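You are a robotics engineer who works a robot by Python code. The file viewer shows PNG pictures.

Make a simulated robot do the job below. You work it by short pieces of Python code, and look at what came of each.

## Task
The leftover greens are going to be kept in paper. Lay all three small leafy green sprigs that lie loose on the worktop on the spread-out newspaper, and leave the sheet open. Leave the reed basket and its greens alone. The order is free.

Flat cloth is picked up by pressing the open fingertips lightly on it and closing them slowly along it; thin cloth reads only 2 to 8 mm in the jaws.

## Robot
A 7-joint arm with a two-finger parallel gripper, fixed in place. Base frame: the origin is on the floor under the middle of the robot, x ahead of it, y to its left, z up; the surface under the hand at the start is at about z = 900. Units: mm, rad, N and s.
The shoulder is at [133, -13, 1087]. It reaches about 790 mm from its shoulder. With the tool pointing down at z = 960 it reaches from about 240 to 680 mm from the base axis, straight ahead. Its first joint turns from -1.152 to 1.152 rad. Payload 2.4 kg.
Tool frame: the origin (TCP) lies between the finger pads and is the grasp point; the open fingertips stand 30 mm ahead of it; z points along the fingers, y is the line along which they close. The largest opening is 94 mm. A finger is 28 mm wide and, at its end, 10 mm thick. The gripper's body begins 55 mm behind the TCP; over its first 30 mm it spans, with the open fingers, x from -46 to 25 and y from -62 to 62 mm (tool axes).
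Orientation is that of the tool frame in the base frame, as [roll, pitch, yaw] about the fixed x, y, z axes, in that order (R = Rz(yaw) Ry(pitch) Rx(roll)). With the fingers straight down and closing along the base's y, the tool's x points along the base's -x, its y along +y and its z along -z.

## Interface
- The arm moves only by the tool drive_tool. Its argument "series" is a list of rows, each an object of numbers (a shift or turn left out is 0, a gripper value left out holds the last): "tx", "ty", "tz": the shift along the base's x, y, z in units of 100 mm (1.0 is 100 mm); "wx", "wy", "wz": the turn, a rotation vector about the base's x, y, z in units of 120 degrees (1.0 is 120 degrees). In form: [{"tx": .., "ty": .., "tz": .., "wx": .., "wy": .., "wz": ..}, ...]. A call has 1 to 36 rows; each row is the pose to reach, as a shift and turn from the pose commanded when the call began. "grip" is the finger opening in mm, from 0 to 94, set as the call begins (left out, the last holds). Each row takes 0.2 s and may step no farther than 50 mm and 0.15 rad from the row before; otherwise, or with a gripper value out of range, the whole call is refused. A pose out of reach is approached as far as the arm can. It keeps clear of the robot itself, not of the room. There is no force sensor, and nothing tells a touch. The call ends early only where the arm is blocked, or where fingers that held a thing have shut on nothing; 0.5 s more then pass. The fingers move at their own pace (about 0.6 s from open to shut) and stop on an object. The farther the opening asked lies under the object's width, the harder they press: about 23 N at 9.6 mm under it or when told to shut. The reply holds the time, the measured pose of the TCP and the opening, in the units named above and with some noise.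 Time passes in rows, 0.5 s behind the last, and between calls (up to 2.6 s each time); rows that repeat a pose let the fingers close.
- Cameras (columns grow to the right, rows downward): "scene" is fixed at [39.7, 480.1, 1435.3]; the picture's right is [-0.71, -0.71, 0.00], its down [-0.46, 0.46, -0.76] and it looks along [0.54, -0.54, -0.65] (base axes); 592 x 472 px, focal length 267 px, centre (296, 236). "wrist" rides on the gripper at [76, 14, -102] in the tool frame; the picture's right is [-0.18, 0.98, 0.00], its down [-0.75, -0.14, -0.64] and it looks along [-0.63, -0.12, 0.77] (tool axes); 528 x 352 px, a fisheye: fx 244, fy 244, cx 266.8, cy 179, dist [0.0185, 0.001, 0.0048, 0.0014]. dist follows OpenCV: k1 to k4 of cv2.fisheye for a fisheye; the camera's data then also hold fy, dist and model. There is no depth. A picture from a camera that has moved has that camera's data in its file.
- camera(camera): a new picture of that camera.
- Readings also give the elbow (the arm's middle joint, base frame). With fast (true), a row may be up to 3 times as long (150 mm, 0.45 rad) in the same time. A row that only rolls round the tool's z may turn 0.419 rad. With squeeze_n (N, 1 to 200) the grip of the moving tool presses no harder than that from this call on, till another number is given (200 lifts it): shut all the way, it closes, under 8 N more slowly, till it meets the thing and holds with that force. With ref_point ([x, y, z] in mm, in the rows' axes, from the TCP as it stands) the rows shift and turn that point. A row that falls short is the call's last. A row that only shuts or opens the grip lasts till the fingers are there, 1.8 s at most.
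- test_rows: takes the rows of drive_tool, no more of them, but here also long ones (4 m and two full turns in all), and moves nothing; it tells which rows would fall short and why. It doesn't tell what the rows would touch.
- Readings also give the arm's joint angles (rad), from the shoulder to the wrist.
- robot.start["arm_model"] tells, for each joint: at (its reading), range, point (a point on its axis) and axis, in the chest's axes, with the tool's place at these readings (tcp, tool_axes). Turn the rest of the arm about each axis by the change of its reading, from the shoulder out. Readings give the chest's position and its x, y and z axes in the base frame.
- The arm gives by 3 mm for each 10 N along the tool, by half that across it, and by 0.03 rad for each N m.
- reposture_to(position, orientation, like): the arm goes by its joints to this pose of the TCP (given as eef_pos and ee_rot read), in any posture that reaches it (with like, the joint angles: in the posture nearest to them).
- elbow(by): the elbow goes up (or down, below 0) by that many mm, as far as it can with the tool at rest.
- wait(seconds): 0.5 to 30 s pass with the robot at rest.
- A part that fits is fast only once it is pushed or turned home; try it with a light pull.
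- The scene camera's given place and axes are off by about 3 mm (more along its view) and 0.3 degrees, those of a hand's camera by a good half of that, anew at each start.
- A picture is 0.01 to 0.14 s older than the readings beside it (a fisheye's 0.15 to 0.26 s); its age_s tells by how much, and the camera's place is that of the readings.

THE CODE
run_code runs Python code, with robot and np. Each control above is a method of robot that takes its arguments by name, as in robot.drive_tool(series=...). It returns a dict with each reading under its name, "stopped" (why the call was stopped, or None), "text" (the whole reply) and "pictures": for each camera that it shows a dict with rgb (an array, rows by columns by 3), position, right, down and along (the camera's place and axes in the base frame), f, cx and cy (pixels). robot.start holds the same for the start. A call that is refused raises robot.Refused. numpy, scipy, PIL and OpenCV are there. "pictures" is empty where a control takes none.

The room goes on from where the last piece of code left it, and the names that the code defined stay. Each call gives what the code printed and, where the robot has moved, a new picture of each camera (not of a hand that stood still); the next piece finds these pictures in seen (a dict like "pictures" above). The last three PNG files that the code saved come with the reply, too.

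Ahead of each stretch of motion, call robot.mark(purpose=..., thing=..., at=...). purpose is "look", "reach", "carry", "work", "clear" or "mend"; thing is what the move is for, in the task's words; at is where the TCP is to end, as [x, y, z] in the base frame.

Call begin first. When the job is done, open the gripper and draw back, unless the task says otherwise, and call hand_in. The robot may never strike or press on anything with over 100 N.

Request:
begin()

```text
The code runs in /workdir/runs/start0.
time_s: 0.0
eef_pos: [300.7, 137.7, 1235.2]
ee_rot: [-3.141, 0.0, 3.141]
finger_gap: 93.9
joint angles: [0.094, -0.831, -0.243, 1.822, 0.0, 1.562, 0.737]
elbow: [103.1, -40.9, 1410.4]
chest position: [-0.8, 0.5, 1120.7]
chest axes: [[1.0, 0.0, 0.0], [0.0, 1.0, 0.0], [0.0, 0.0, 1.0]]
at 0 s; pictures: scene, wrist
```

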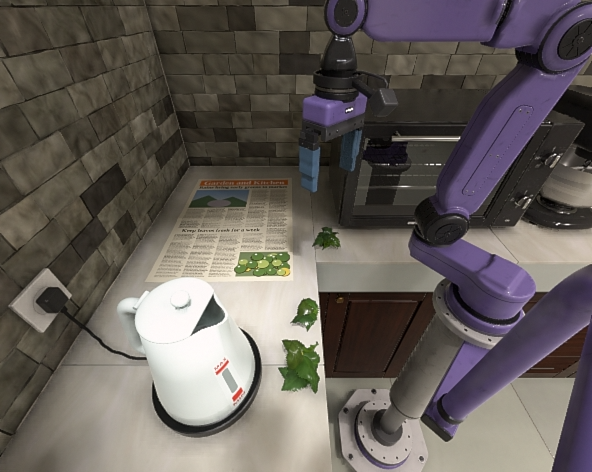

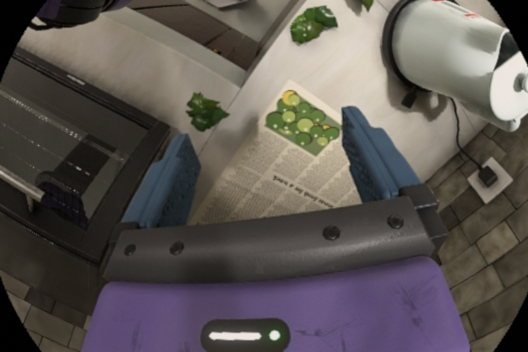

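```python
from PIL import Image
import cv2
s=robot.start
print({k:v for k,v in s.items() if k not in('pictures',)})
for n,p in s['pictures'].items():
    print(n,{k:v for k,v in p.items() if k!='rgb'})
Image.fromarray(s['pictures']['scene']['rgb']).resize((1776,1416),Image.LANCZOS).save('a.png')
Image.fromarray(s['pictures']['wrist']['rgb']).resize((1584,1056),Image.LANCZOS).save('b.png')
```

```text
{'stopped': None, 'text': 'time_s: 0.0\neef_pos: [300.7, 137.7, 1235.2]\nee_rot: [-3.141, 0.0, 3.141]\nfinger_gap: 93.9\njoint angles: [0.094, -0.831, -0.243, 1.822, 0.0, 1.562, 0.737]\nelbow: [103.1, -40.9, 1410.4]\nchest position: [-0.8, 0.5, 1120.7]\nchest axes: [[1.0, 0.0, 0.0], [0.0, 1.0, 0.0], [0.0, 0.0, 1.0]]', 'time_s': 0.0, 'eef_pos': [300.7, 137.7, 1235.2], 'ee_rot': [-3.141, 0.0, 3.141], 'finger_gap': 93.9, 'joint angles': [0.094, -0.831, -0.243, 1.822, 0.0, 1.562, 0.737], 'elbow': [103.1, -40.9, 1410.4], 'chest position': [-0.8, 0.5, 1120.7], 'chest axes': [[1.0, 0.0, 0.0], [0.0, 1.0, 0.0], [0.0, 0.0, 1.0]], 'arm_model': {'at': [0.09442, -0.83078, -0.24295, 1.82177, -0.00017, 1.56259, 0.73635], 'range': [[-1.11701, 1.11701], [-2.25147, 2.25147], [-1.46608, 2.05949], [0.03491, 2.56563], [-2.86234, 2.86234], [-2.00713, 2.00713], [-3.00197, 3.00197]], 'point': [[0.0, 0.0, -113.0], [133.4, -12.6, -33.0], [133.4, -12.6, 0.0], [100.6, -42.4, 289.0], [164.5, 15.5, 314.8], [299.9, 138.3, 313.3], [299.9, 138.3, 250.3]], 'axis': [[0.0, 0.0, -1.0], [0.0, 0.0, -1.0], [-0.6716, 0.7409, 0.0], [-0.6716, 0.7409, 0.0], [0.7409, 0.6716, -0.0081], [-0.6716, 0.7409, -0.0001], [0.0002, 0.0, -1.0]], 'slides': [False, False, False, False, False, False, False], 'tcp': [299.9, 138.3, 115.3], 'tool_axes': [[-1.0, 0.0, -0.0002], [0.0, 1.0, 0.0], [0.0002, 0.0, -1.0]]}}
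scene {'position': array([  39.7,  480.1, 1435.3]), 'right': array([-0.7083, -0.7059,  0.    ]), 'down': array([-0.4599,  0.4615, -0.7586]), 'along': array([ 0.5355, -0.5373, -0.6516]), 'f': 267.3, 'cx': 296.0, 'cy': 236.0, 'age_s': 0.031}
wrist {'position': array([ 223.4,  153.1, 1336.3]), 'right': array([1.829e-01, 9.831e-01, 6.000e-04]), 'down': array([ 0.7537, -0.1405,  0.642 ]), 'along': array([ 0.6314, -0.117 , -0.7667]), 'f': 244.0, 'cx': 266.8, 'cy': 179.0, 'fy': 244.0, 'dist': array([0.0185, 0.001 , 0.0048, 0.0014]), 'model': 'fisheye', 'age_s': 0.201}
at 0 s; pictures: a.png, b.png
```

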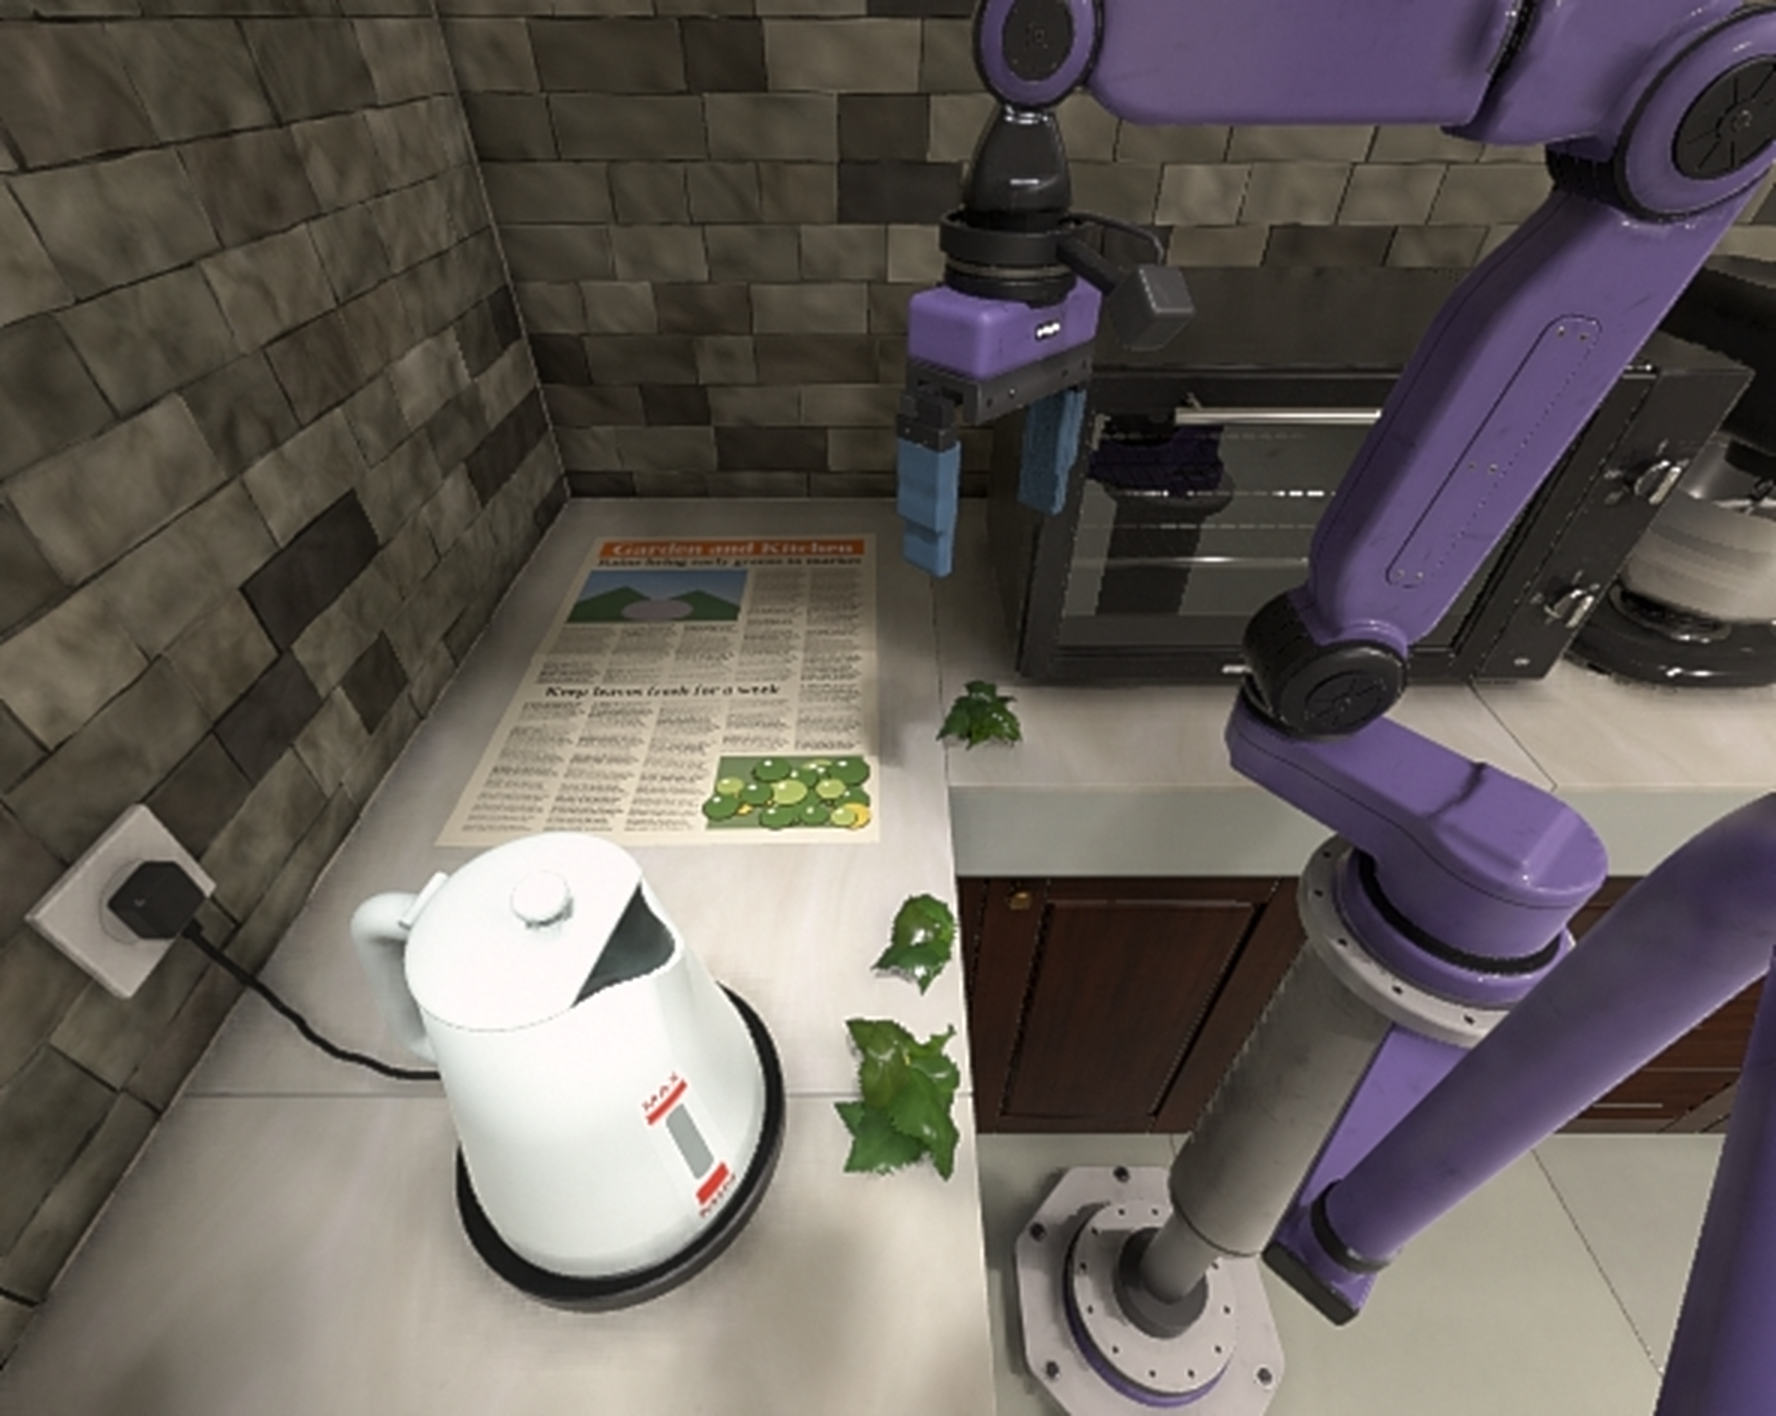

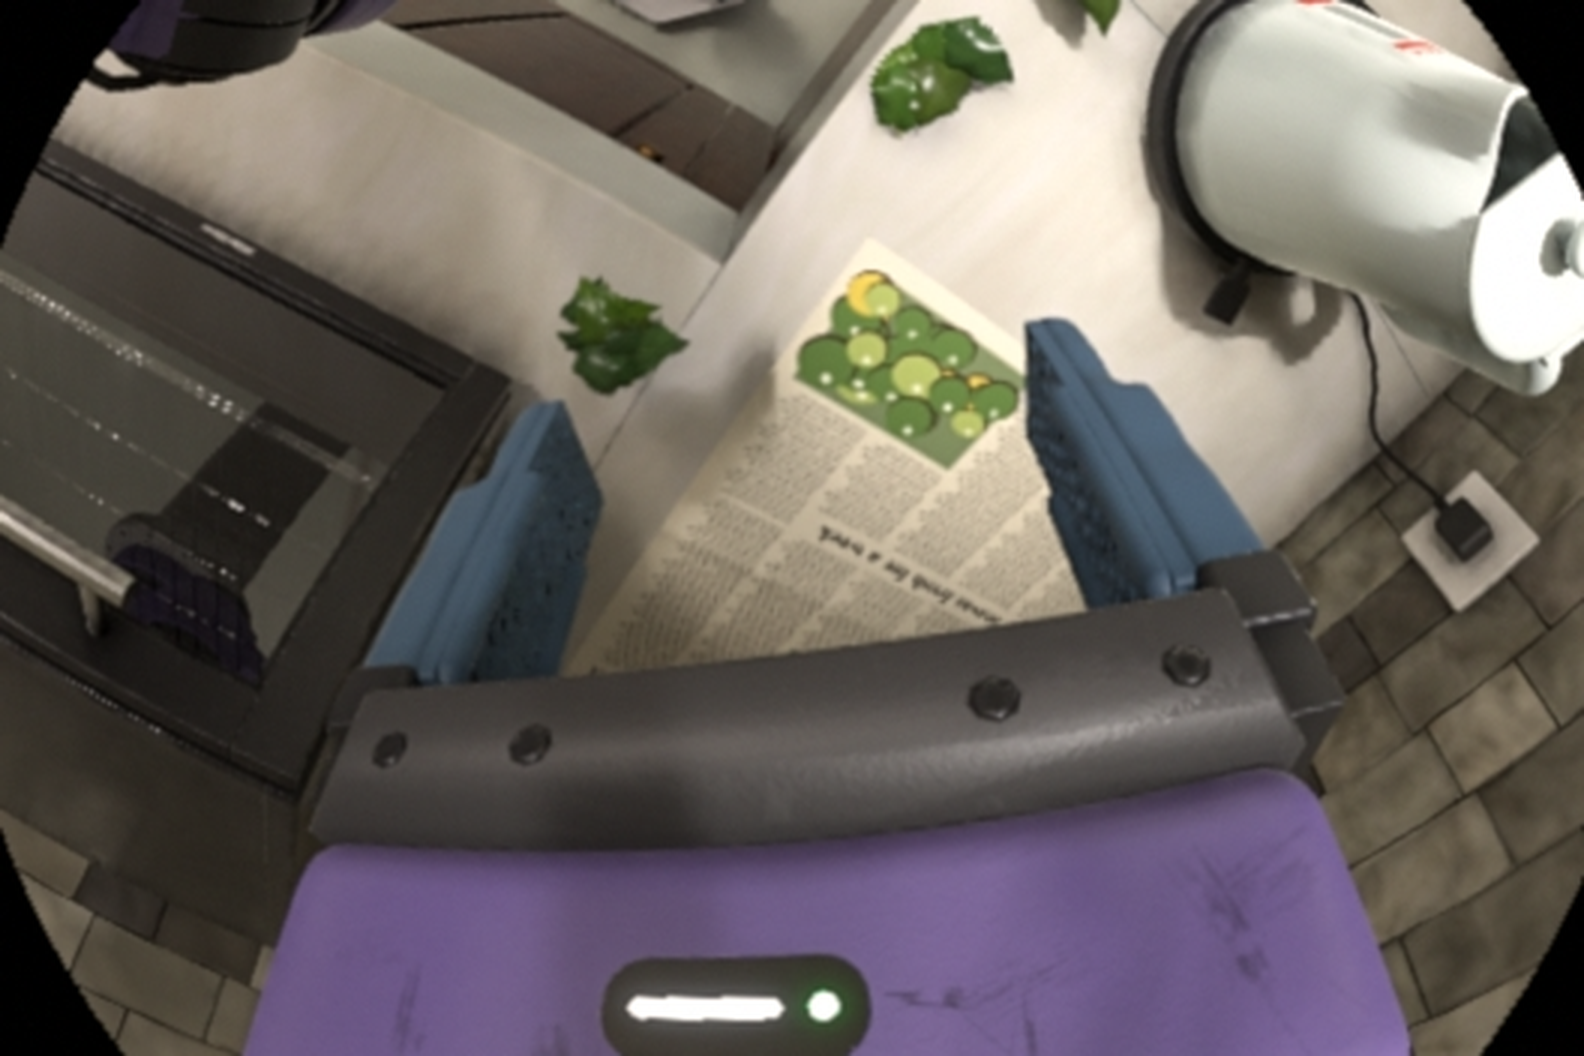

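```python
def ray(p,u,v):
    if p.get('model')=='fisheye':
        K=np.array([[p['f'],0,p['cx']],[0,p['fy'],p['cy']],[0,0,1.]])
        x=(u-p['cx'])/p['f'];y=(v-p['cy'])/p['fy'];td=np.hypot(x,y);th=td
        k=p['dist']
        for i in range(20):
            th=td/(1+k[0]*th**2+k[1]*th**4+k[2]*th**6+k[3]*th**8)
        d=np.array([np.sin(th)*x/max(td,1e-9),np.sin(th)*y/max(td,1e-9),np.cos(th)])
    else:
        d=np.array([(u-p['cx'])/p['f'],(v-p['cy'])/p['f'],1.])
    d=d[0]*np.array(p['right'])+d[1]*np.array(p['down'])+d[2]*np.array(p['along'])
    return np.array(p['position'],float),d/np.linalg.norm(d)
def onz(p,u,v,z=900):
    o,d=ray(p,u,v);return o+d*(z-o[2])/d[2]
def proj(p,P):
    P=np.asarray(P,float)-p['position']
    x=P@p['right'];y=P@p['down'];z=P@p['along']
    if p.get('model')=='fisheye':
        r=np.hypot(x,y);th=np.arctan2(r,z);k=p['dist']
        td=th*(1+k[0]*th**2+k[1]*th**4+k[2]*th**6+k[3]*th**8)
        return np.stack([p['cx']+p['f']*td*x/np.maximum(r,1e-9),p['cy']+p['fy']*td*y/np.maximum(r,1e-9)],-1)
    z=np.where(z>1,z,np.nan)
    return np.stack([p['cx']+p['f']*x/z,p['cy']+p['f']*y/z],-1)
def tri(obs):
    A=np.zeros((3,3));b=np.zeros(3);rs=[]
    for p,u,v in obs:
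        o,d=ray(p,u,v);M=np.eye(3)-np.outer(d,d);A+=M;b+=M@o;rs.append((o,M))
    X=np.linalg.solve(A,b)
    return X.round(1),[round(float(np.linalg.norm(M@(X-o))),1) for o,M in rs]
S0=s['pictures']['scene'];W0=s['pictures']['wrist']
f3=lambda u,v:((u+.5)/3-.5,(v+.5)/3-.5)
print('paper corner',tri([(S0,*f3(880,841)),(W0,*f3(868,237))]))
print('counter corner',tri([(S0,*f3(949,787)),(W0,*f3(722,264))]))
print('sprig A',tri([(S0,*f3(982,714)),(W0,*f3(615,335))]))
print('sprig B',tri([(S0,*f3(920,940)),(W0,*f3(935,70))]))
print('kettle knob',tri([(S0,*f3(541,895)),(W0,*f3(1580,245))]))
for n,q in dict(p1=(880,841),p2=(437,846),p3=(594,535),p4=(875,534),edge1=(949,787),edge2=(995,1400),edge3=(1240,787),oven=(1020,683),oven2=(1500,683),wallc=(568,498),wall2=(180,1095)).items(): print(n,onz(S0,*f3(*q)).round())
def top(p,x0,x1,y0,y1,z=900,sc=2,step=50):
    # image: up=+x, left=+y
    xs=np.arange(x1,x0,-1/sc);ys=np.arange(y1,y0,-1/sc)
    X,Y=np.meshgrid(xs,ys,indexing='ij')
    uv=np.nan_to_num(proj(p,np.stack([X,Y,np.full_like(X,z)],-1)),nan=-10).astype(np.float32)
    im=cv2.remap(np.ascontiguousarray(p['rgb']),uv[...,0],uv[...,1],cv2.INTER_CUBIC)
    ov=im.copy()
    for x in range(int(np.ceil(x0/step)*step),int(x1)+1,step):
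        r=int((x1-x)*sc);cv2.line(ov,(0,r),(im.shape[1],r),(0,200,255),1)
    for y in range(int(np.ceil(y0/step)*step),int(y1)+1,step):
        c=int((y1-y)*sc);cv2.line(ov,(c,0),(c,im.shape[0]),(0,200,255),1)
    im=cv2.addWeighted(im,.7,ov,.3,0)
    for x in range(int(np.ceil(x0/step)*step),int(x1)+1,step):
        cv2.putText(im,'x%d'%x,(2,int((x1-x)*sc)-2),0,.45,(255,0,0),1)
    for y in range(int(np.ceil(y0/step)*step),int(y1)+1,step):
        cv2.putText(im,'y%d'%y,(int((y1-y)*sc)+2,12),0,.45,(255,0,0),1)
    return im
Image.fromarray(top(S0,0,850,-250,550,sc=1.5)).save('a.png')
Image.fromarray(top(W0,0,850,-250,550,sc=1.5)).save('b.png')
```

```text
paper corner (array([357.3, 169.9, 904.9]), [1.8, 1.8])
counter corner (array([358.4,  80.2, 904. ]), [1.9, 1.9])
sprig A (array([377.7,  13.2, 938.9]), [2.8, 2.8])
sprig B (array([262.3, 220.9, 914.6]), [2.3, 2.3])
kettle knob (array([ 295.7,  436.4, 1145.2]), [1.6, 1.6])
p1 [362. 168. 900.]
p2 [626. 439. 900.]
p3 [1024.   65.  900.]
p4 [ 754. -209.  900.]
edge1 [363.  78. 900.]
edge2 [ 58. 385. 900.]
edge3 [ 173. -111.  900.]
oven [411. -90. 900.]
oven2 [  49. -451.  900.]
wallc [1153.   35.  900.]
wall2 [535. 643. 900.]
at 0 s; pictures: a.png, b.png
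```

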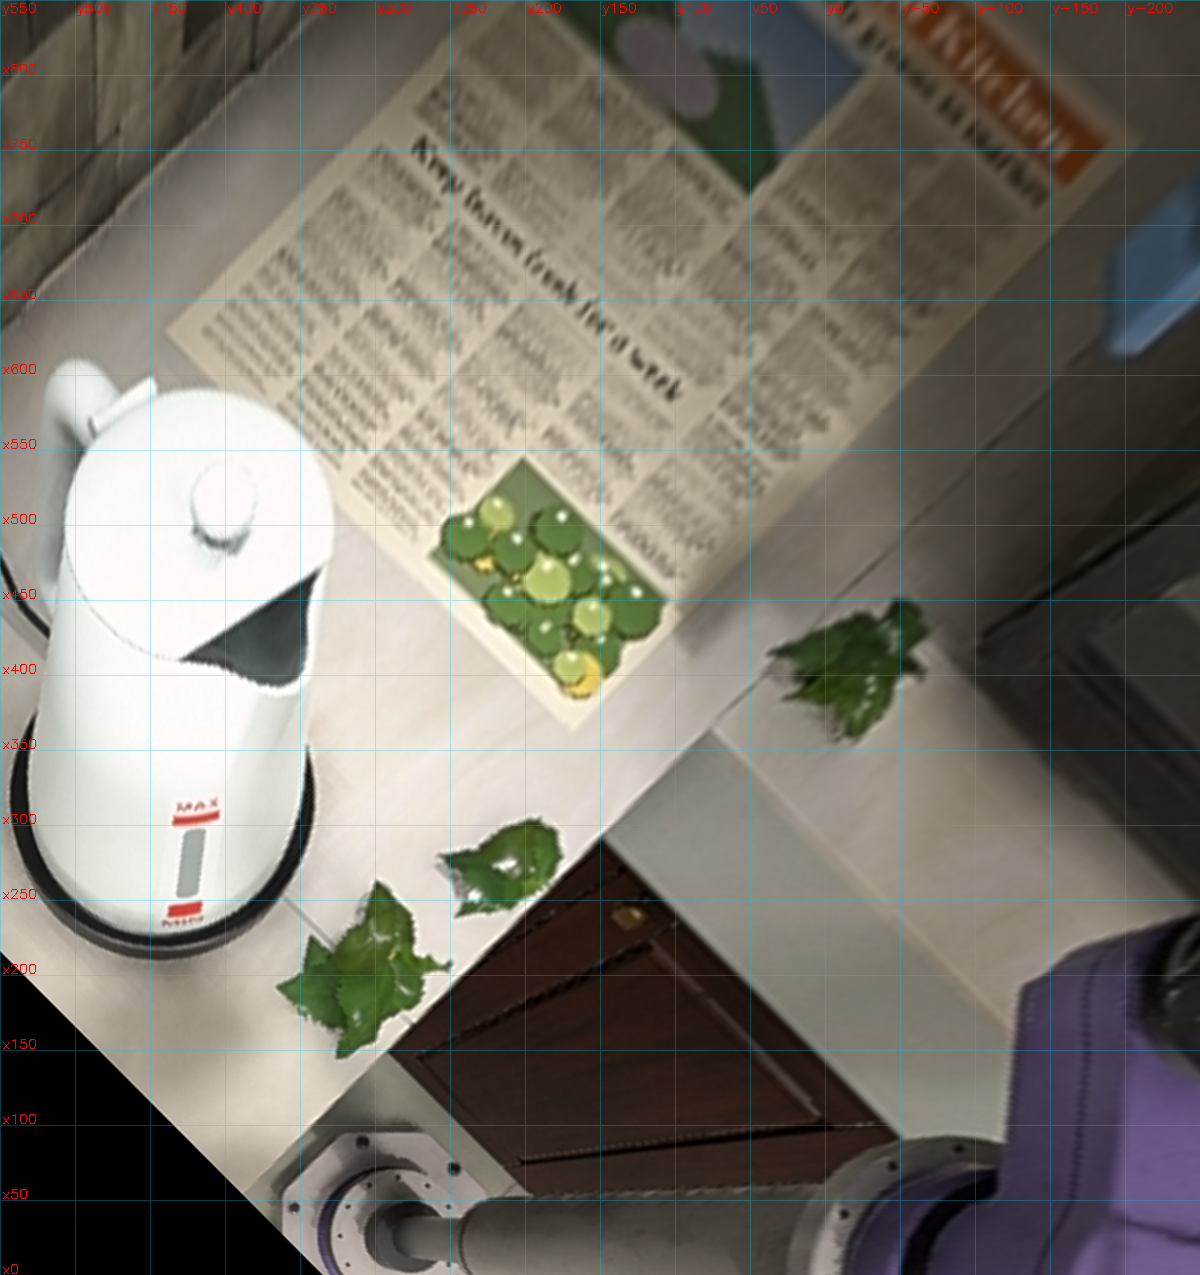

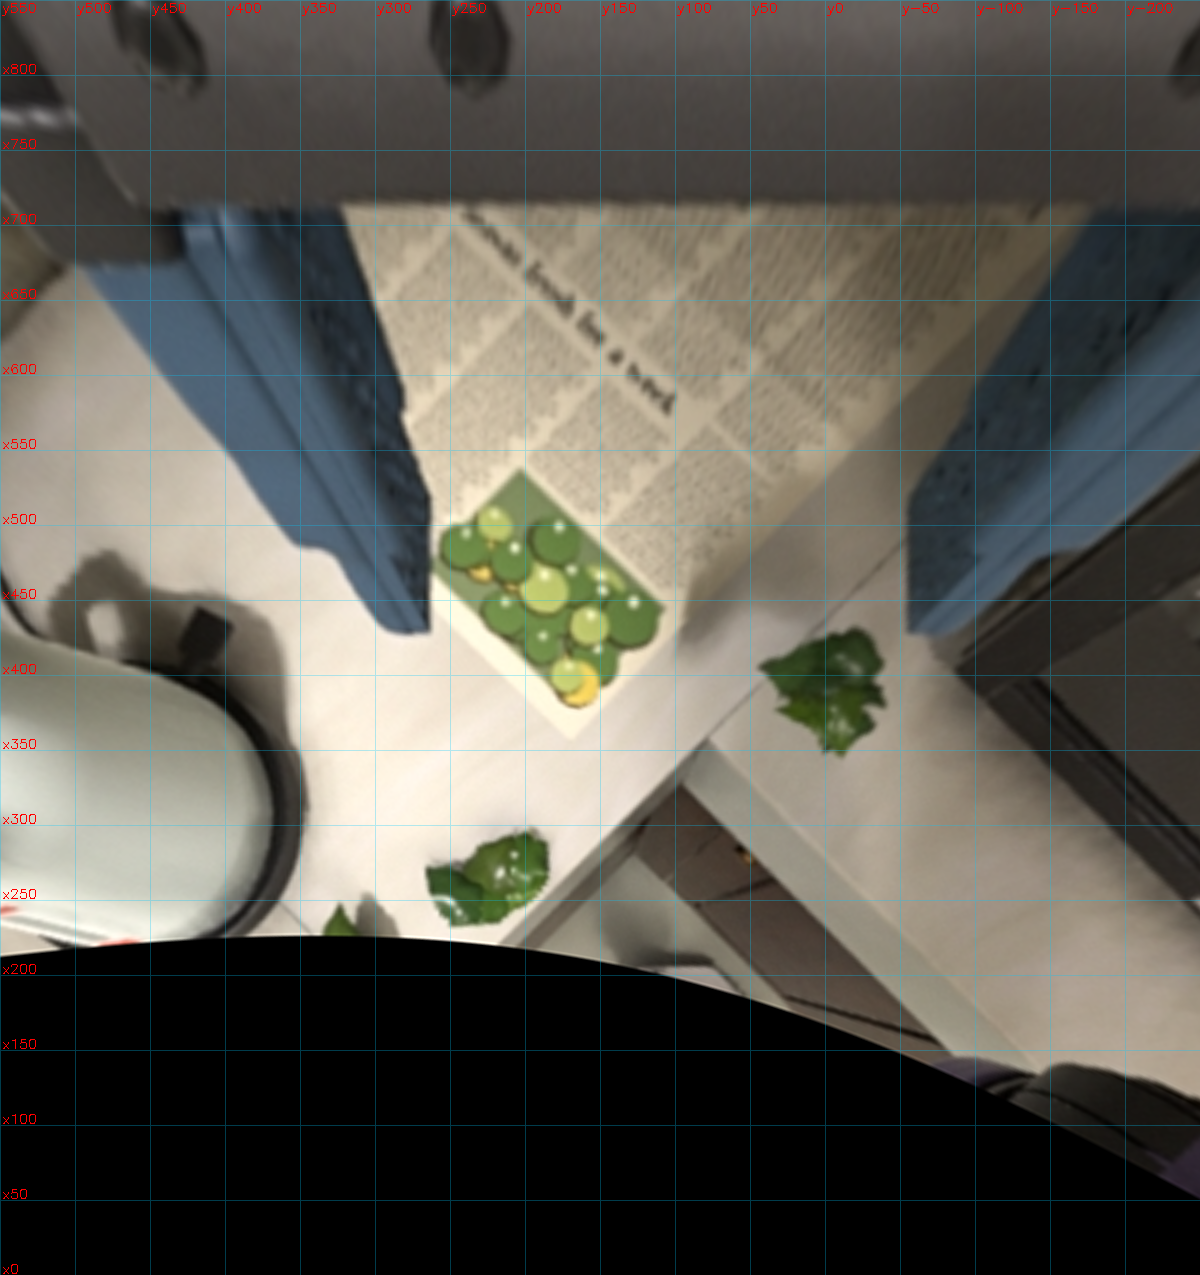

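```python
def crop(p,u0,v0,u1,v1,sc=10):
    return Image.fromarray(p['rgb']).crop((u0,v0,u1,v1)).resize(((u1-u0)*sc,(v1-v0)*sc),Image.BICUBIC)
def gam(im,g=.7):
    return Image.fromarray((255*(np.asarray(im)/255.)**g).astype(np.uint8))
gam(crop(S0,265,285,345,405,10)).save('a.png')
gam(crop(S0,295,205,375,265,14)).save('b.png')
gam(crop(W0,160,0,390,145,7)).save('c.png')
```

```text
at 0 s; pictures: a.png, b.png, c.png
```

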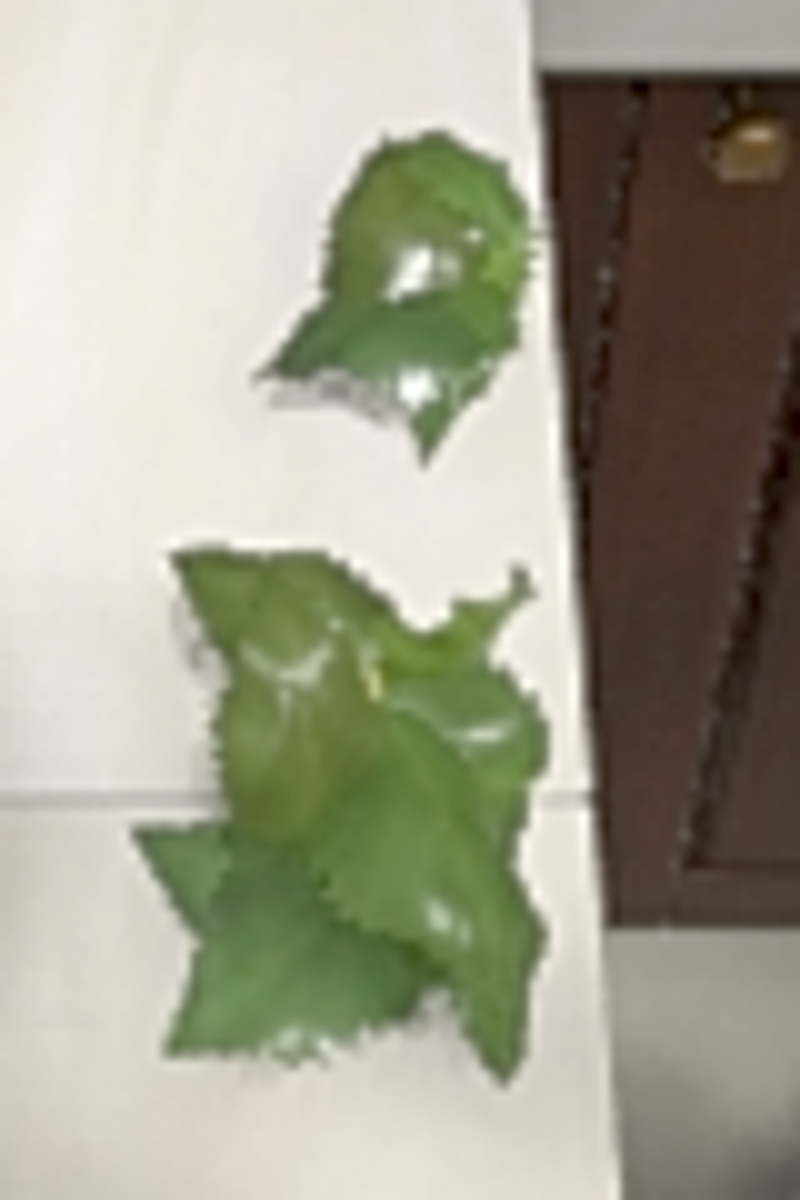

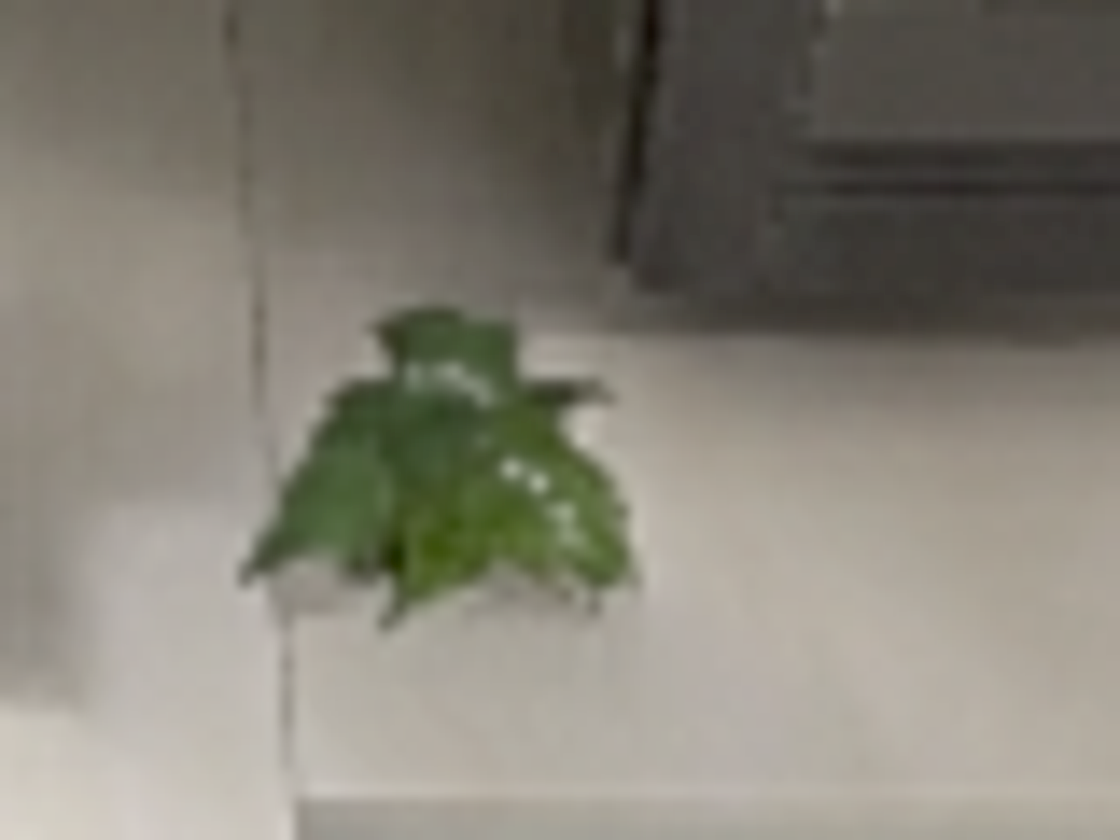

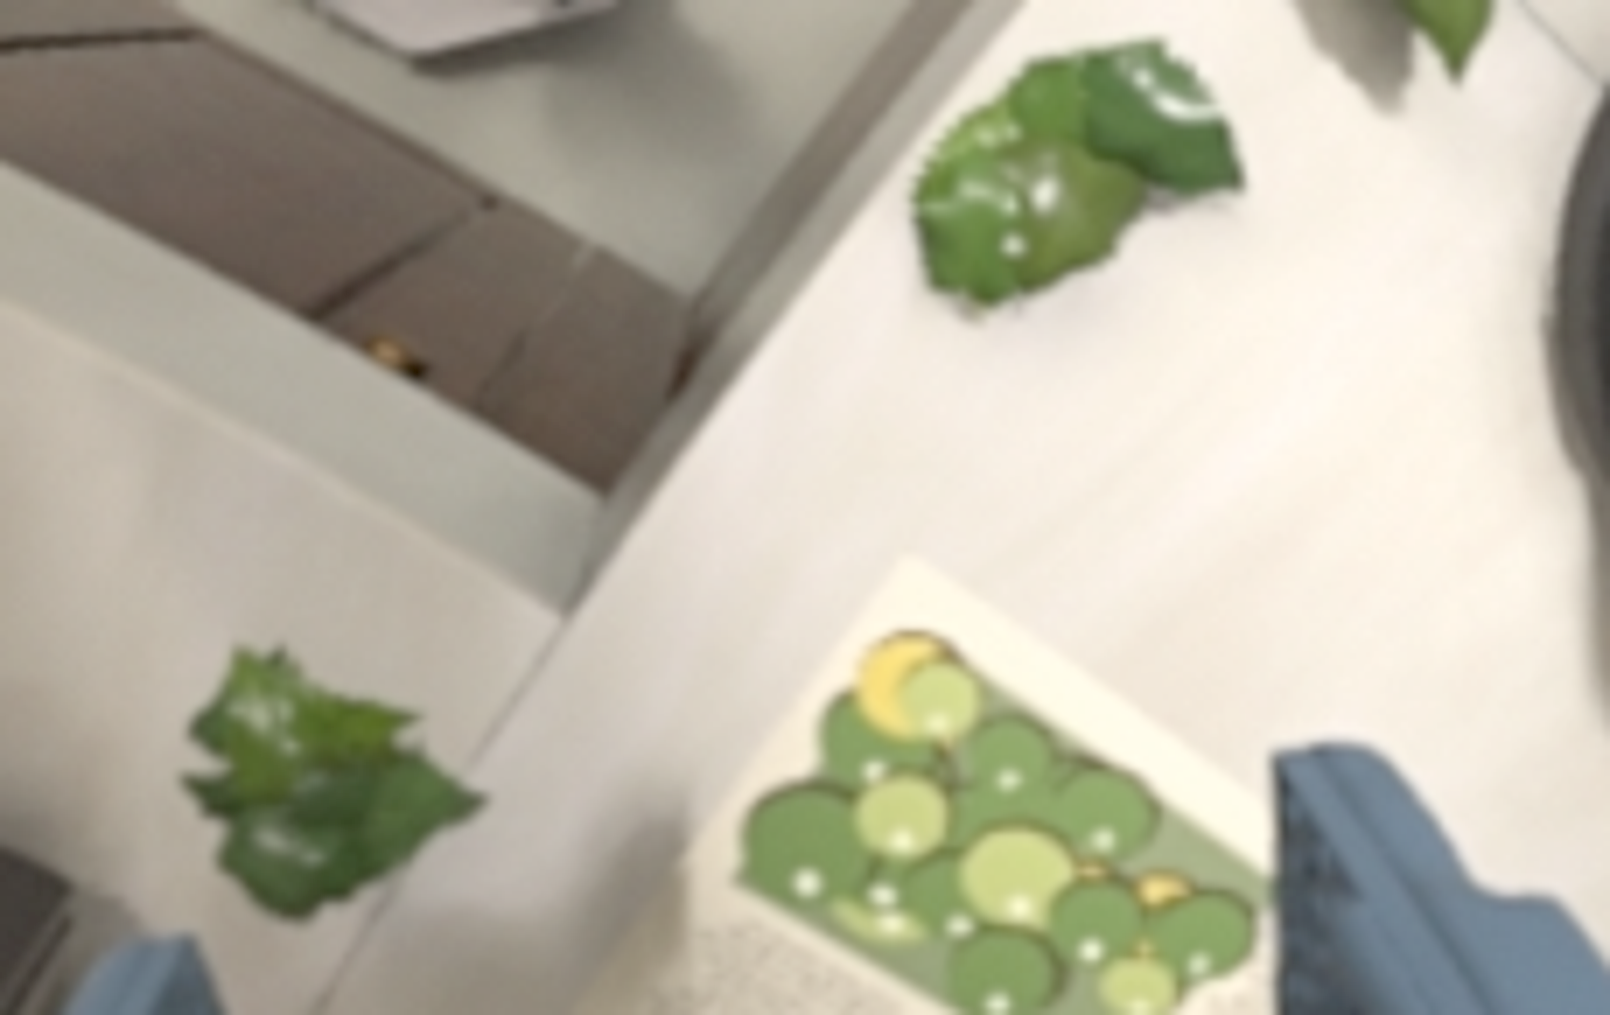

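```python
def cu(u0,v0,sc): return lambda u,v:(u0+(u+.5)/sc-.5,v0+(v+.5)/sc-.5)
a=cu(265,285,10);b=cu(295,205,14);c=cu(160,0,7)
print('B tip1',tri([(S0,*a(255,378)),(W0,*c(1246,190))]))
print('B tip2',tri([(S0,*a(426,466)),(W0,*c(1165,40))]))
print('C tip',tri([(S0,*a(172,552)),(W0,*c(1458,84))]))
print('A tip1',tri([(S0,*b(243,582)),(W0,*c(488,798))]))
print('A tip2',tri([(S0,*b(383,628)),(W0,*c(420,716))]))
print('A tip3',tri([(S0,*b(612,392)),(W0,*c(182,778))]))
# overlay of kettle circles
def overlay(p,curves,sc=3):
    im=np.array(Image.fromarray(p['rgb']).resize((p['rgb'].shape[1]*sc,p['rgb'].shape[0]*sc),Image.BICUBIC))
    for P in curves:
        uv=(proj(p,np.array(P))+.5)*sc-.5
        cv2.polylines(im,[np.nan_to_num(uv).round().astype(np.int32)],False,(255,0,0),1,cv2.LINE_AA)
    return Image.fromarray(im)
def circ(x,y,z,r):
    t=np.linspace(0,2*np.pi,60);return np.stack([x+r*np.cos(t),y+r*np.sin(t),z+0*t],-1)
def line(A,B): return np.linspace(A,B,30)
kx,ky=297,437
cur=[circ(kx,ky,900,95),circ(kx,ky,920,95),circ(kx,ky,935,84),circ(kx,ky,1120,52)]
cur+=[line([400,-78,915],[400,-78,1170]),line([400,-78,1170],[100,-378,1170]),line([400,-78,915],[100,-378,915]),line([400,-78,1170],[600,-278,1170])]
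overlay(S0,cur).save('a.png');overlay(W0,cur).save('b.png')
```

```text
B tip1 (array([272. , 263.5, 915.1]), [1.4, 1.4])
B tip2 (array([234.1, 249.6, 908.6]), [1.3, 1.3])
C tip (array([246.9, 310.6, 936.1]), [1.1, 1.1])
A tip1 (array([401.7,  49.4, 914.4]), [2.3, 2.3])
A tip2 (array([375.1,  36.8, 911.3]), [1.9, 1.9])
A tip3 (array([363.8, -17.5, 948.3]), [2.0, 2.0])
at 0 s; pictures: a.png, b.png
```

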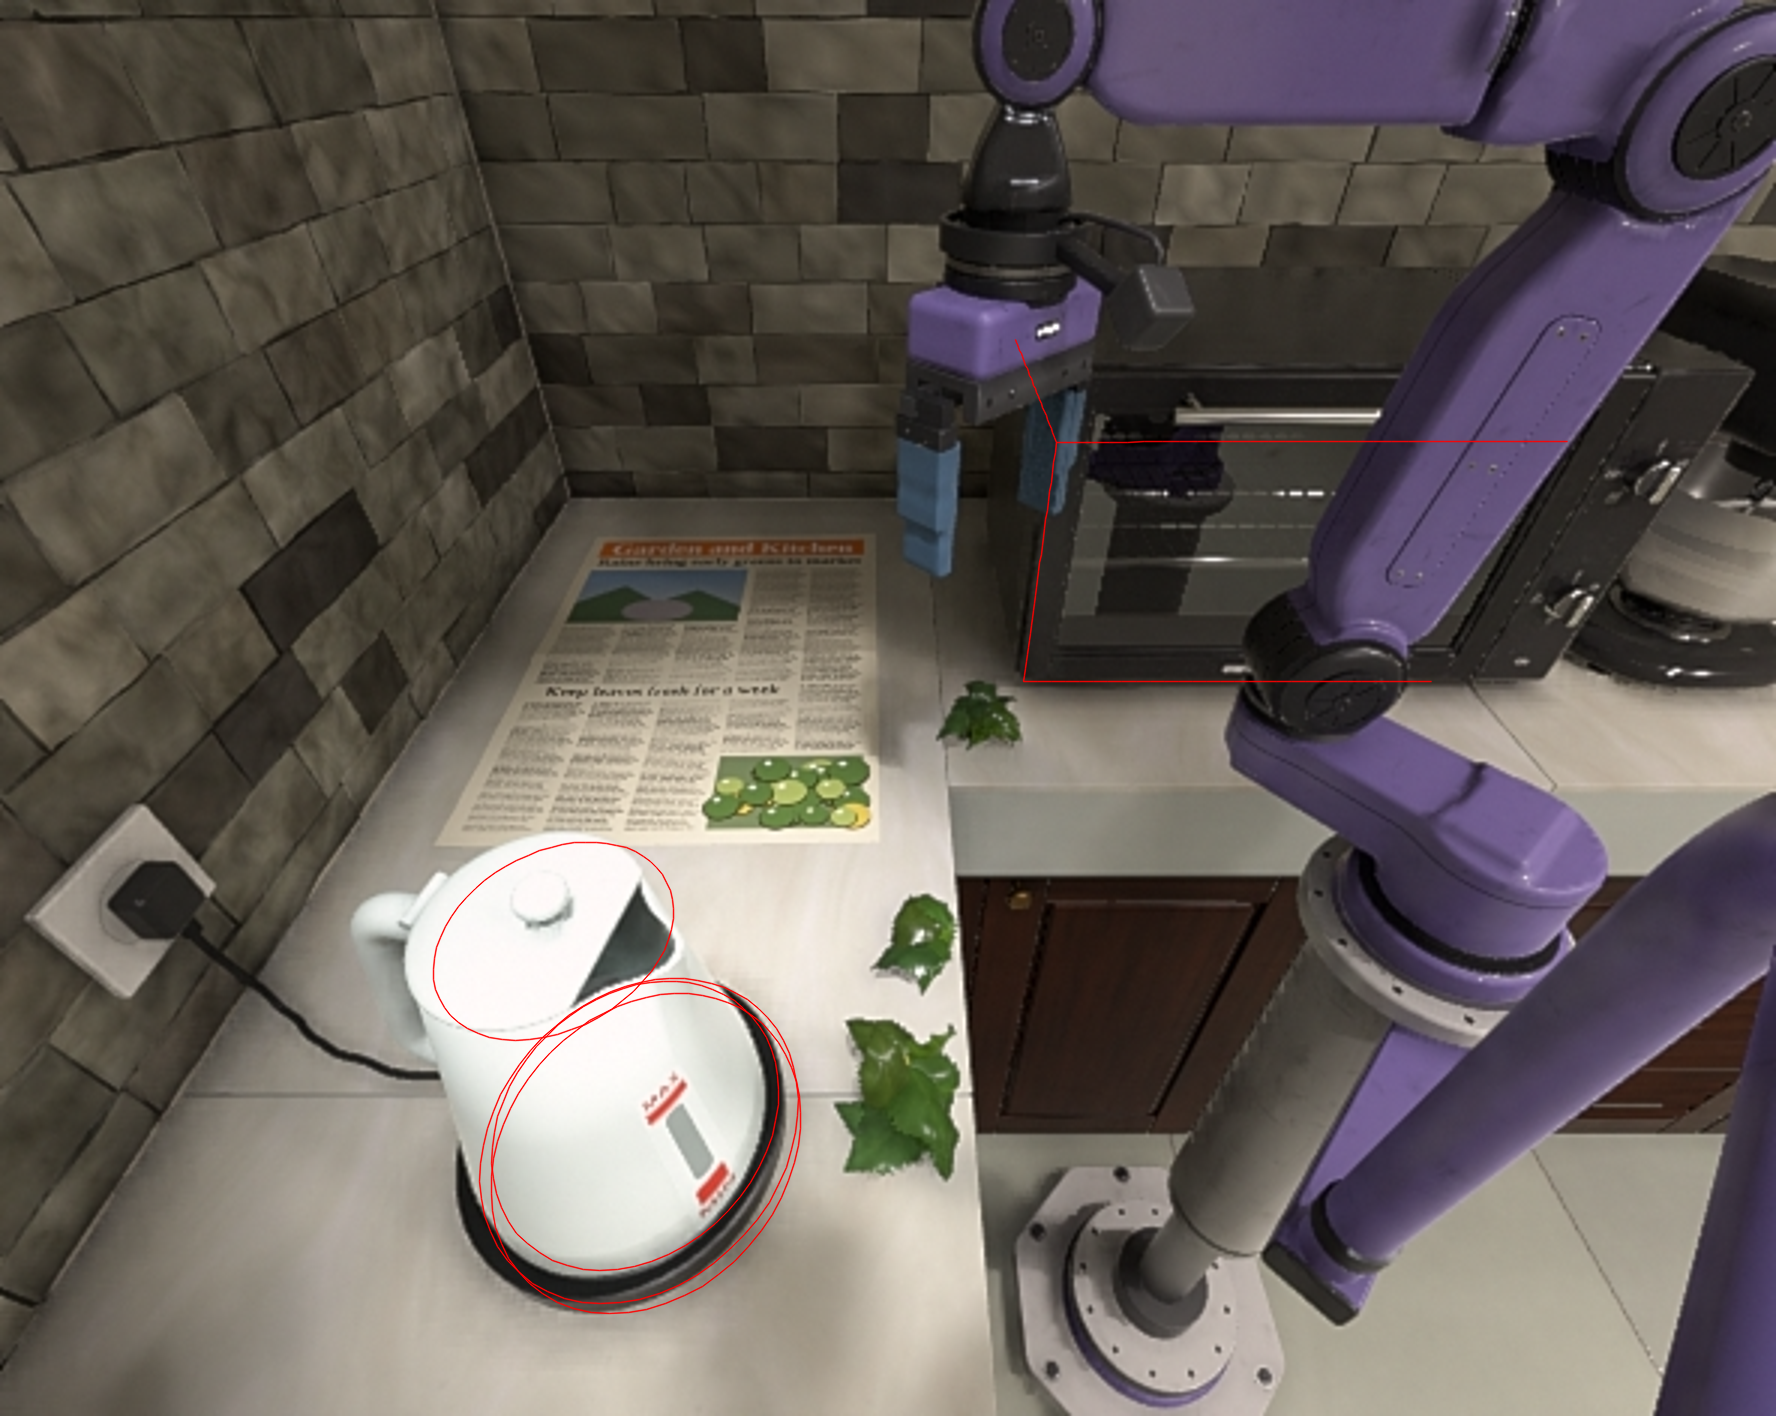

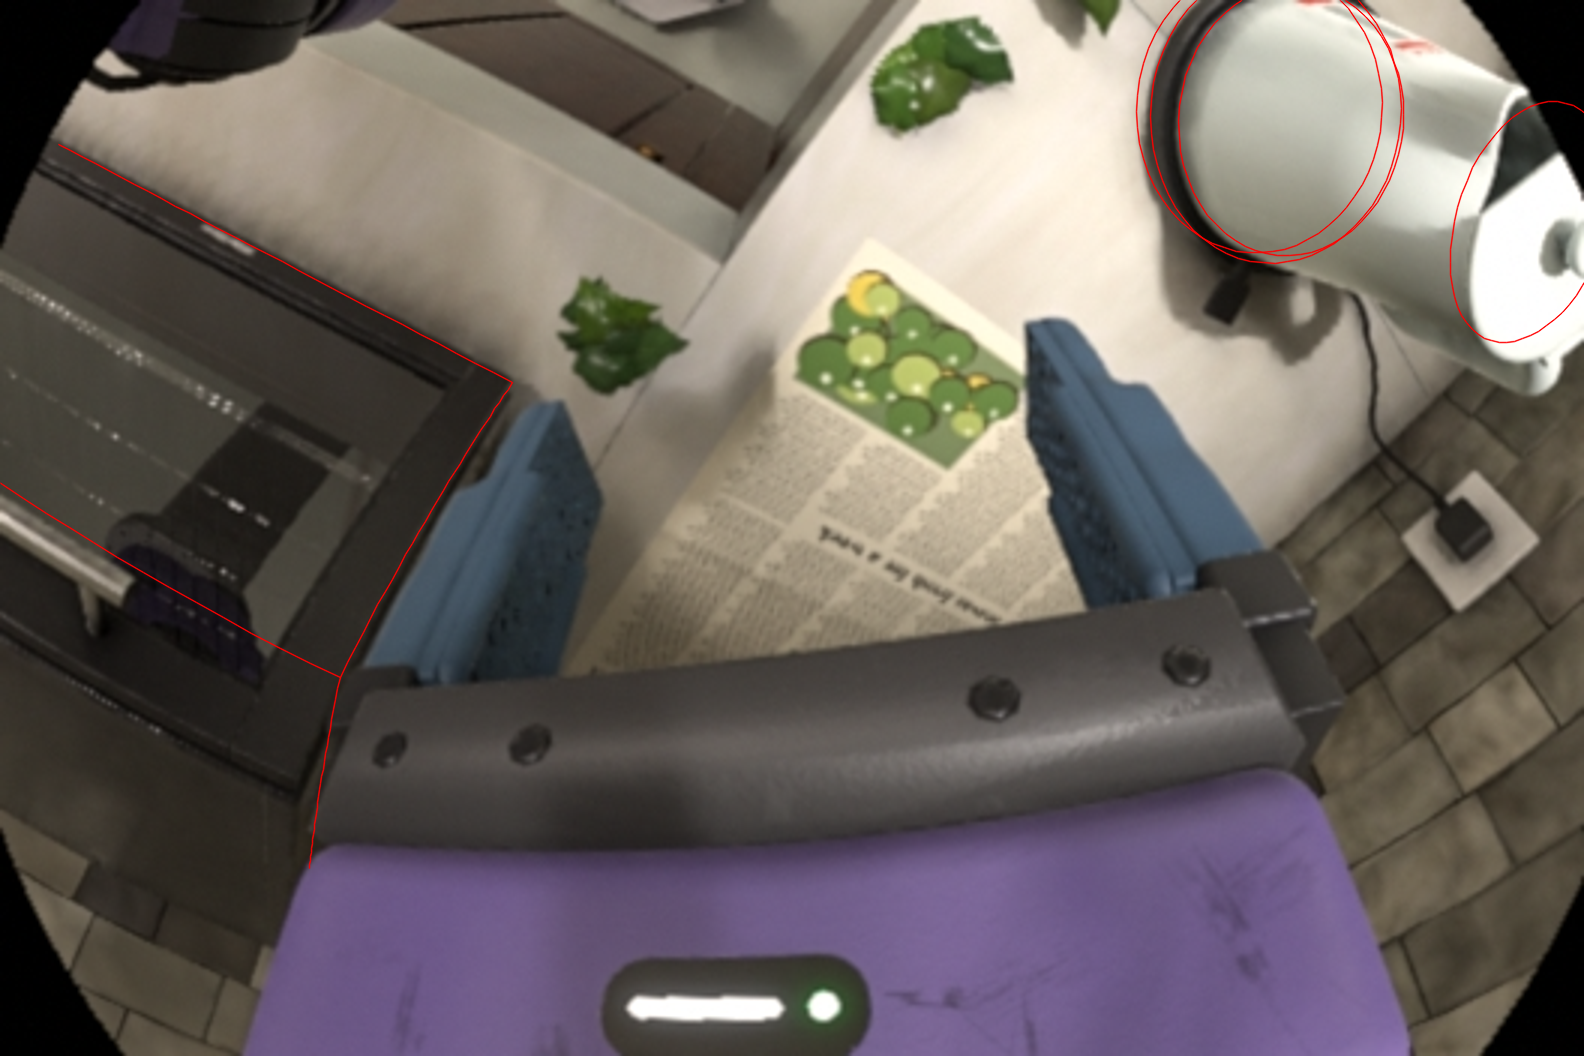

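```python
from scipy.spatial.transform import Rotation as Rot, Slerp
R0=Rot.from_matrix(np.diag([-1.,1,-1]))
def RY(deg): return Rot.from_euler('z',deg,degrees=True)*R0
cmdP=np.array([300.2,138.0,1235.2]);cmdR=R0
def chaikin(pts,rad=50):
    pts=[np.array(p,float) for p in pts];out=[pts[0]]
    for i in range(1,len(pts)-1):
        a_,b_,c_=pts[i-1],pts[i],pts[i+1]
        la=np.linalg.norm(a_-b_);lc=np.linalg.norm(c_-b_)
        ra=min(rad,la*.5);rc=min(rad,lc*.5)
        p=b_+(a_-b_)/la*ra;q=b_+(c_-b_)/lc*rc
        for t in np.linspace(0,1,15): out.append((1-t)**2*p+2*t*(1-t)*b_+t*t*q)
    out.append(pts[-1]);return np.array(out)
def plan(wps,R1=None,vmax=38,wmax=.135,rspan=(0,1),rad=60,nmin=2,P0=None,Rs=None):
    P0=cmdP if P0 is None else P0;Rs=cmdR if Rs is None else Rs
    R1=Rs if R1 is None else R1
    pts=chaikin([P0]+list(wps),rad)
    L=np.r_[0,np.cumsum(np.linalg.norm(np.diff(pts,axis=0),axis=1))]
    rv=(R1*Rs.inv()).as_rotvec()
    tt=np.linspace(0,1,1001);v=np.minimum(1,np.minimum(tt,1-tt)/.25+.12);ss=np.r_[0,np.cumsum((v[1:]+v[:-1])/2)];ss/=ss[-1]
    for n in range(nmin,37):
        sv=np.interp(np.arange(n+1)/n,tt,ss)
        P=np.stack([np.interp(sv*L[-1],L,pts[:,k]) for k in range(3)],-1)
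        fr=np.clip((sv-rspan[0])/(rspan[1]-rspan[0]),0,1)
        if np.linalg.norm(np.diff(P,axis=0),axis=1).max()<=vmax and np.diff(fr).max()*np.linalg.norm(rv)<=wmax: break
    rows=[]
    for p,f in zip(P[1:],fr[1:]):
        d=(p-cmdP)/100;w=(Rot.from_rotvec(rv*f)*Rs*cmdR.inv()).as_rotvec()/np.radians(120)
        rows.append(dict(tx=float(d[0]),ty=float(d[1]),tz=float(d[2]),wx=float(w[0]),wy=float(w[1]),wz=float(w[2])))
    return rows,P[-1],R1
def show(r): print({k:r.get(k) for k in('stopped','time_s','eef_pos','ee_rot','finger_gap','joint angles','elbow')})
def go(wps,R1=None,grip=None,squeeze=None,**kw):
    global cmdP,cmdR
    rows,P,R1=plan(wps,R1,**kw);args={}
    if grip is not None: args['grip']=grip
    if squeeze is not None: args['squeeze_n']=squeeze
    r=robot.drive_tool(series=rows,**args);print(len(rows),'rows');show(r)
    cmdP,cmdR=P,R1
    if r['stopped'] or np.linalg.norm(np.array(r['eef_pos'])-P)>4: print('!!',r['text'])
    return r
def row(P,R):
    d=(np.array(P)-cmdP)/100;w=(R*cmdR.inv()).as_rotvec()/np.radians(120)
    return dict(tx=float(d[0]),ty=float(d[1]),tz=float(d[2]),wx=float(w[0]),wy=float(w[1]),wz=float(w[2]))
print(robot.test_rows(series=[row([262,225,1030],RY(-61)),row([262,225,934],RY(-61)),row([262,225,1030],RY(-61)),row([580,230,1030],RY(-61)),row([580,230,936],RY(-61)),row([580,230,1030],RY(-61)),row([270,200,1030],RY(0)),row([195,315,1030],RY(45)),row([195,315,934],RY(45)),row([195,315,1030],RY(45)),row([388,8,1030],RY(-70)),row([388,8,934],RY(-70))])['text'])
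```

```text
every row is in reach
at 0 s; pictures: scene, wrist
```

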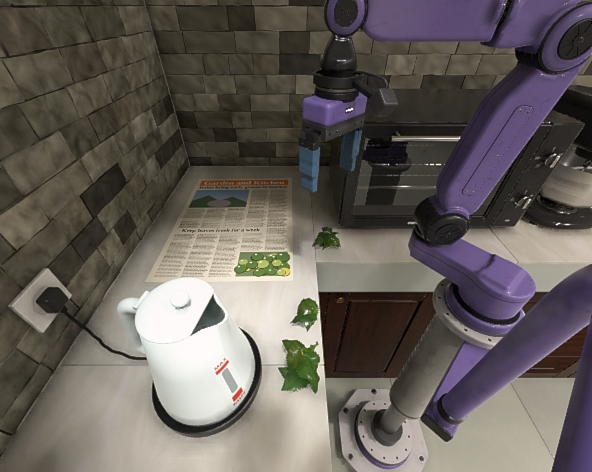

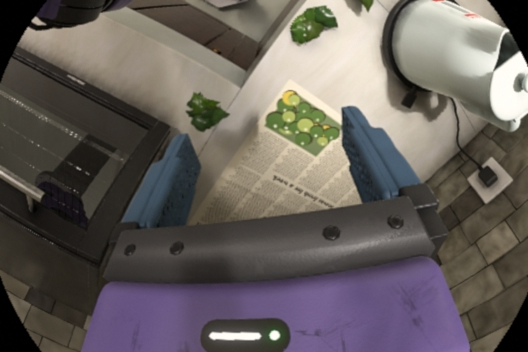

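```python
robot.mark(purpose='reach',thing='small leafy green sprig (middle)',at=[263,226,935])
r=go([[263,226,1090],[263,226,1010]],RY(-62),rspan=(0,.85),rad=70)
```

```text
12 rows
{'stopped': None, 'time_s': 2.8, 'eef_pos': [264.2, 227.1, 1008.5], 'ee_rot': [-3.141, 0.0, 2.056], 'finger_gap': 93.9, 'joint angles': [-0.271, -0.691, 0.089, 2.414, -0.003, 0.639, 2.049], 'elbow': [158.4, 80.4, 1409.6]}
at 3 s; pictures: scene, wrist
```

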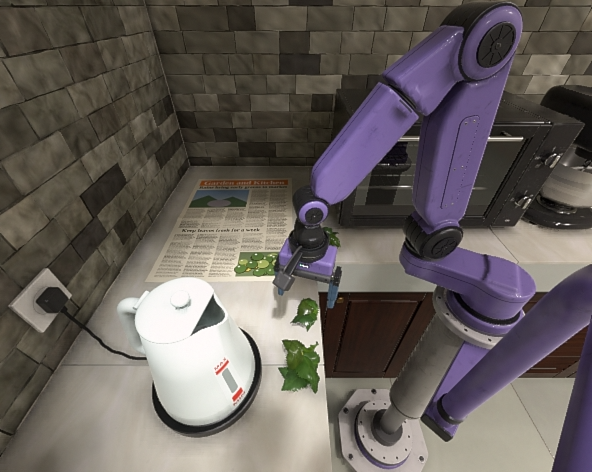

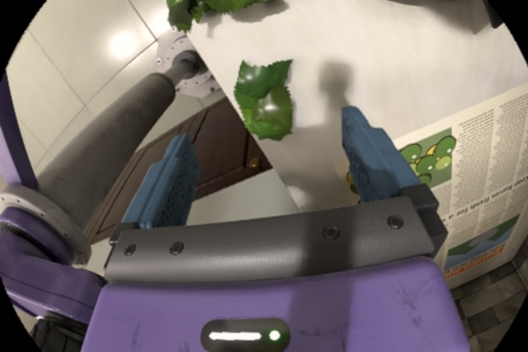

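```python
r1=robot.camera(camera='wrist');W1=r1['pictures']['wrist'];show(r1);S1=seen['scene']
gam(crop(W1,140,0,340,160,7)).save('a.png')
Image.fromarray(np.hstack([top(p,170,340,150,320,z=920,sc=3,step=20) for p in (W1,W0,S0)])).save('b.png')
# worktop height by matching the newspaper between the views
def patch(p,x0,x1,y0,y1,z,sc=1):
    xs=np.arange(x1,x0,-1/sc);ys=np.arange(y1,y0,-1/sc);X,Y=np.meshgrid(xs,ys,indexing='ij')
    uv=np.nan_to_num(proj(p,np.stack([X,Y,np.full_like(X,z)],-1)),nan=-10).astype(np.float32)
    return cv2.remap(np.ascontiguousarray(p['rgb']),uv[...,0],uv[...,1],cv2.INTER_CUBIC)
Image.fromarray(np.hstack([top(p,380,620,100,340,z=900,sc=2.2,step=20) for p in (W1,W0,S0)])).save('c.png')
```

```text
{'stopped': None, 'time_s': None, 'eef_pos': None, 'ee_rot': None, 'finger_gap': None, 'joint angles': None, 'elbow': None}
at 3 s; pictures: a.png, b.png, c.png
```

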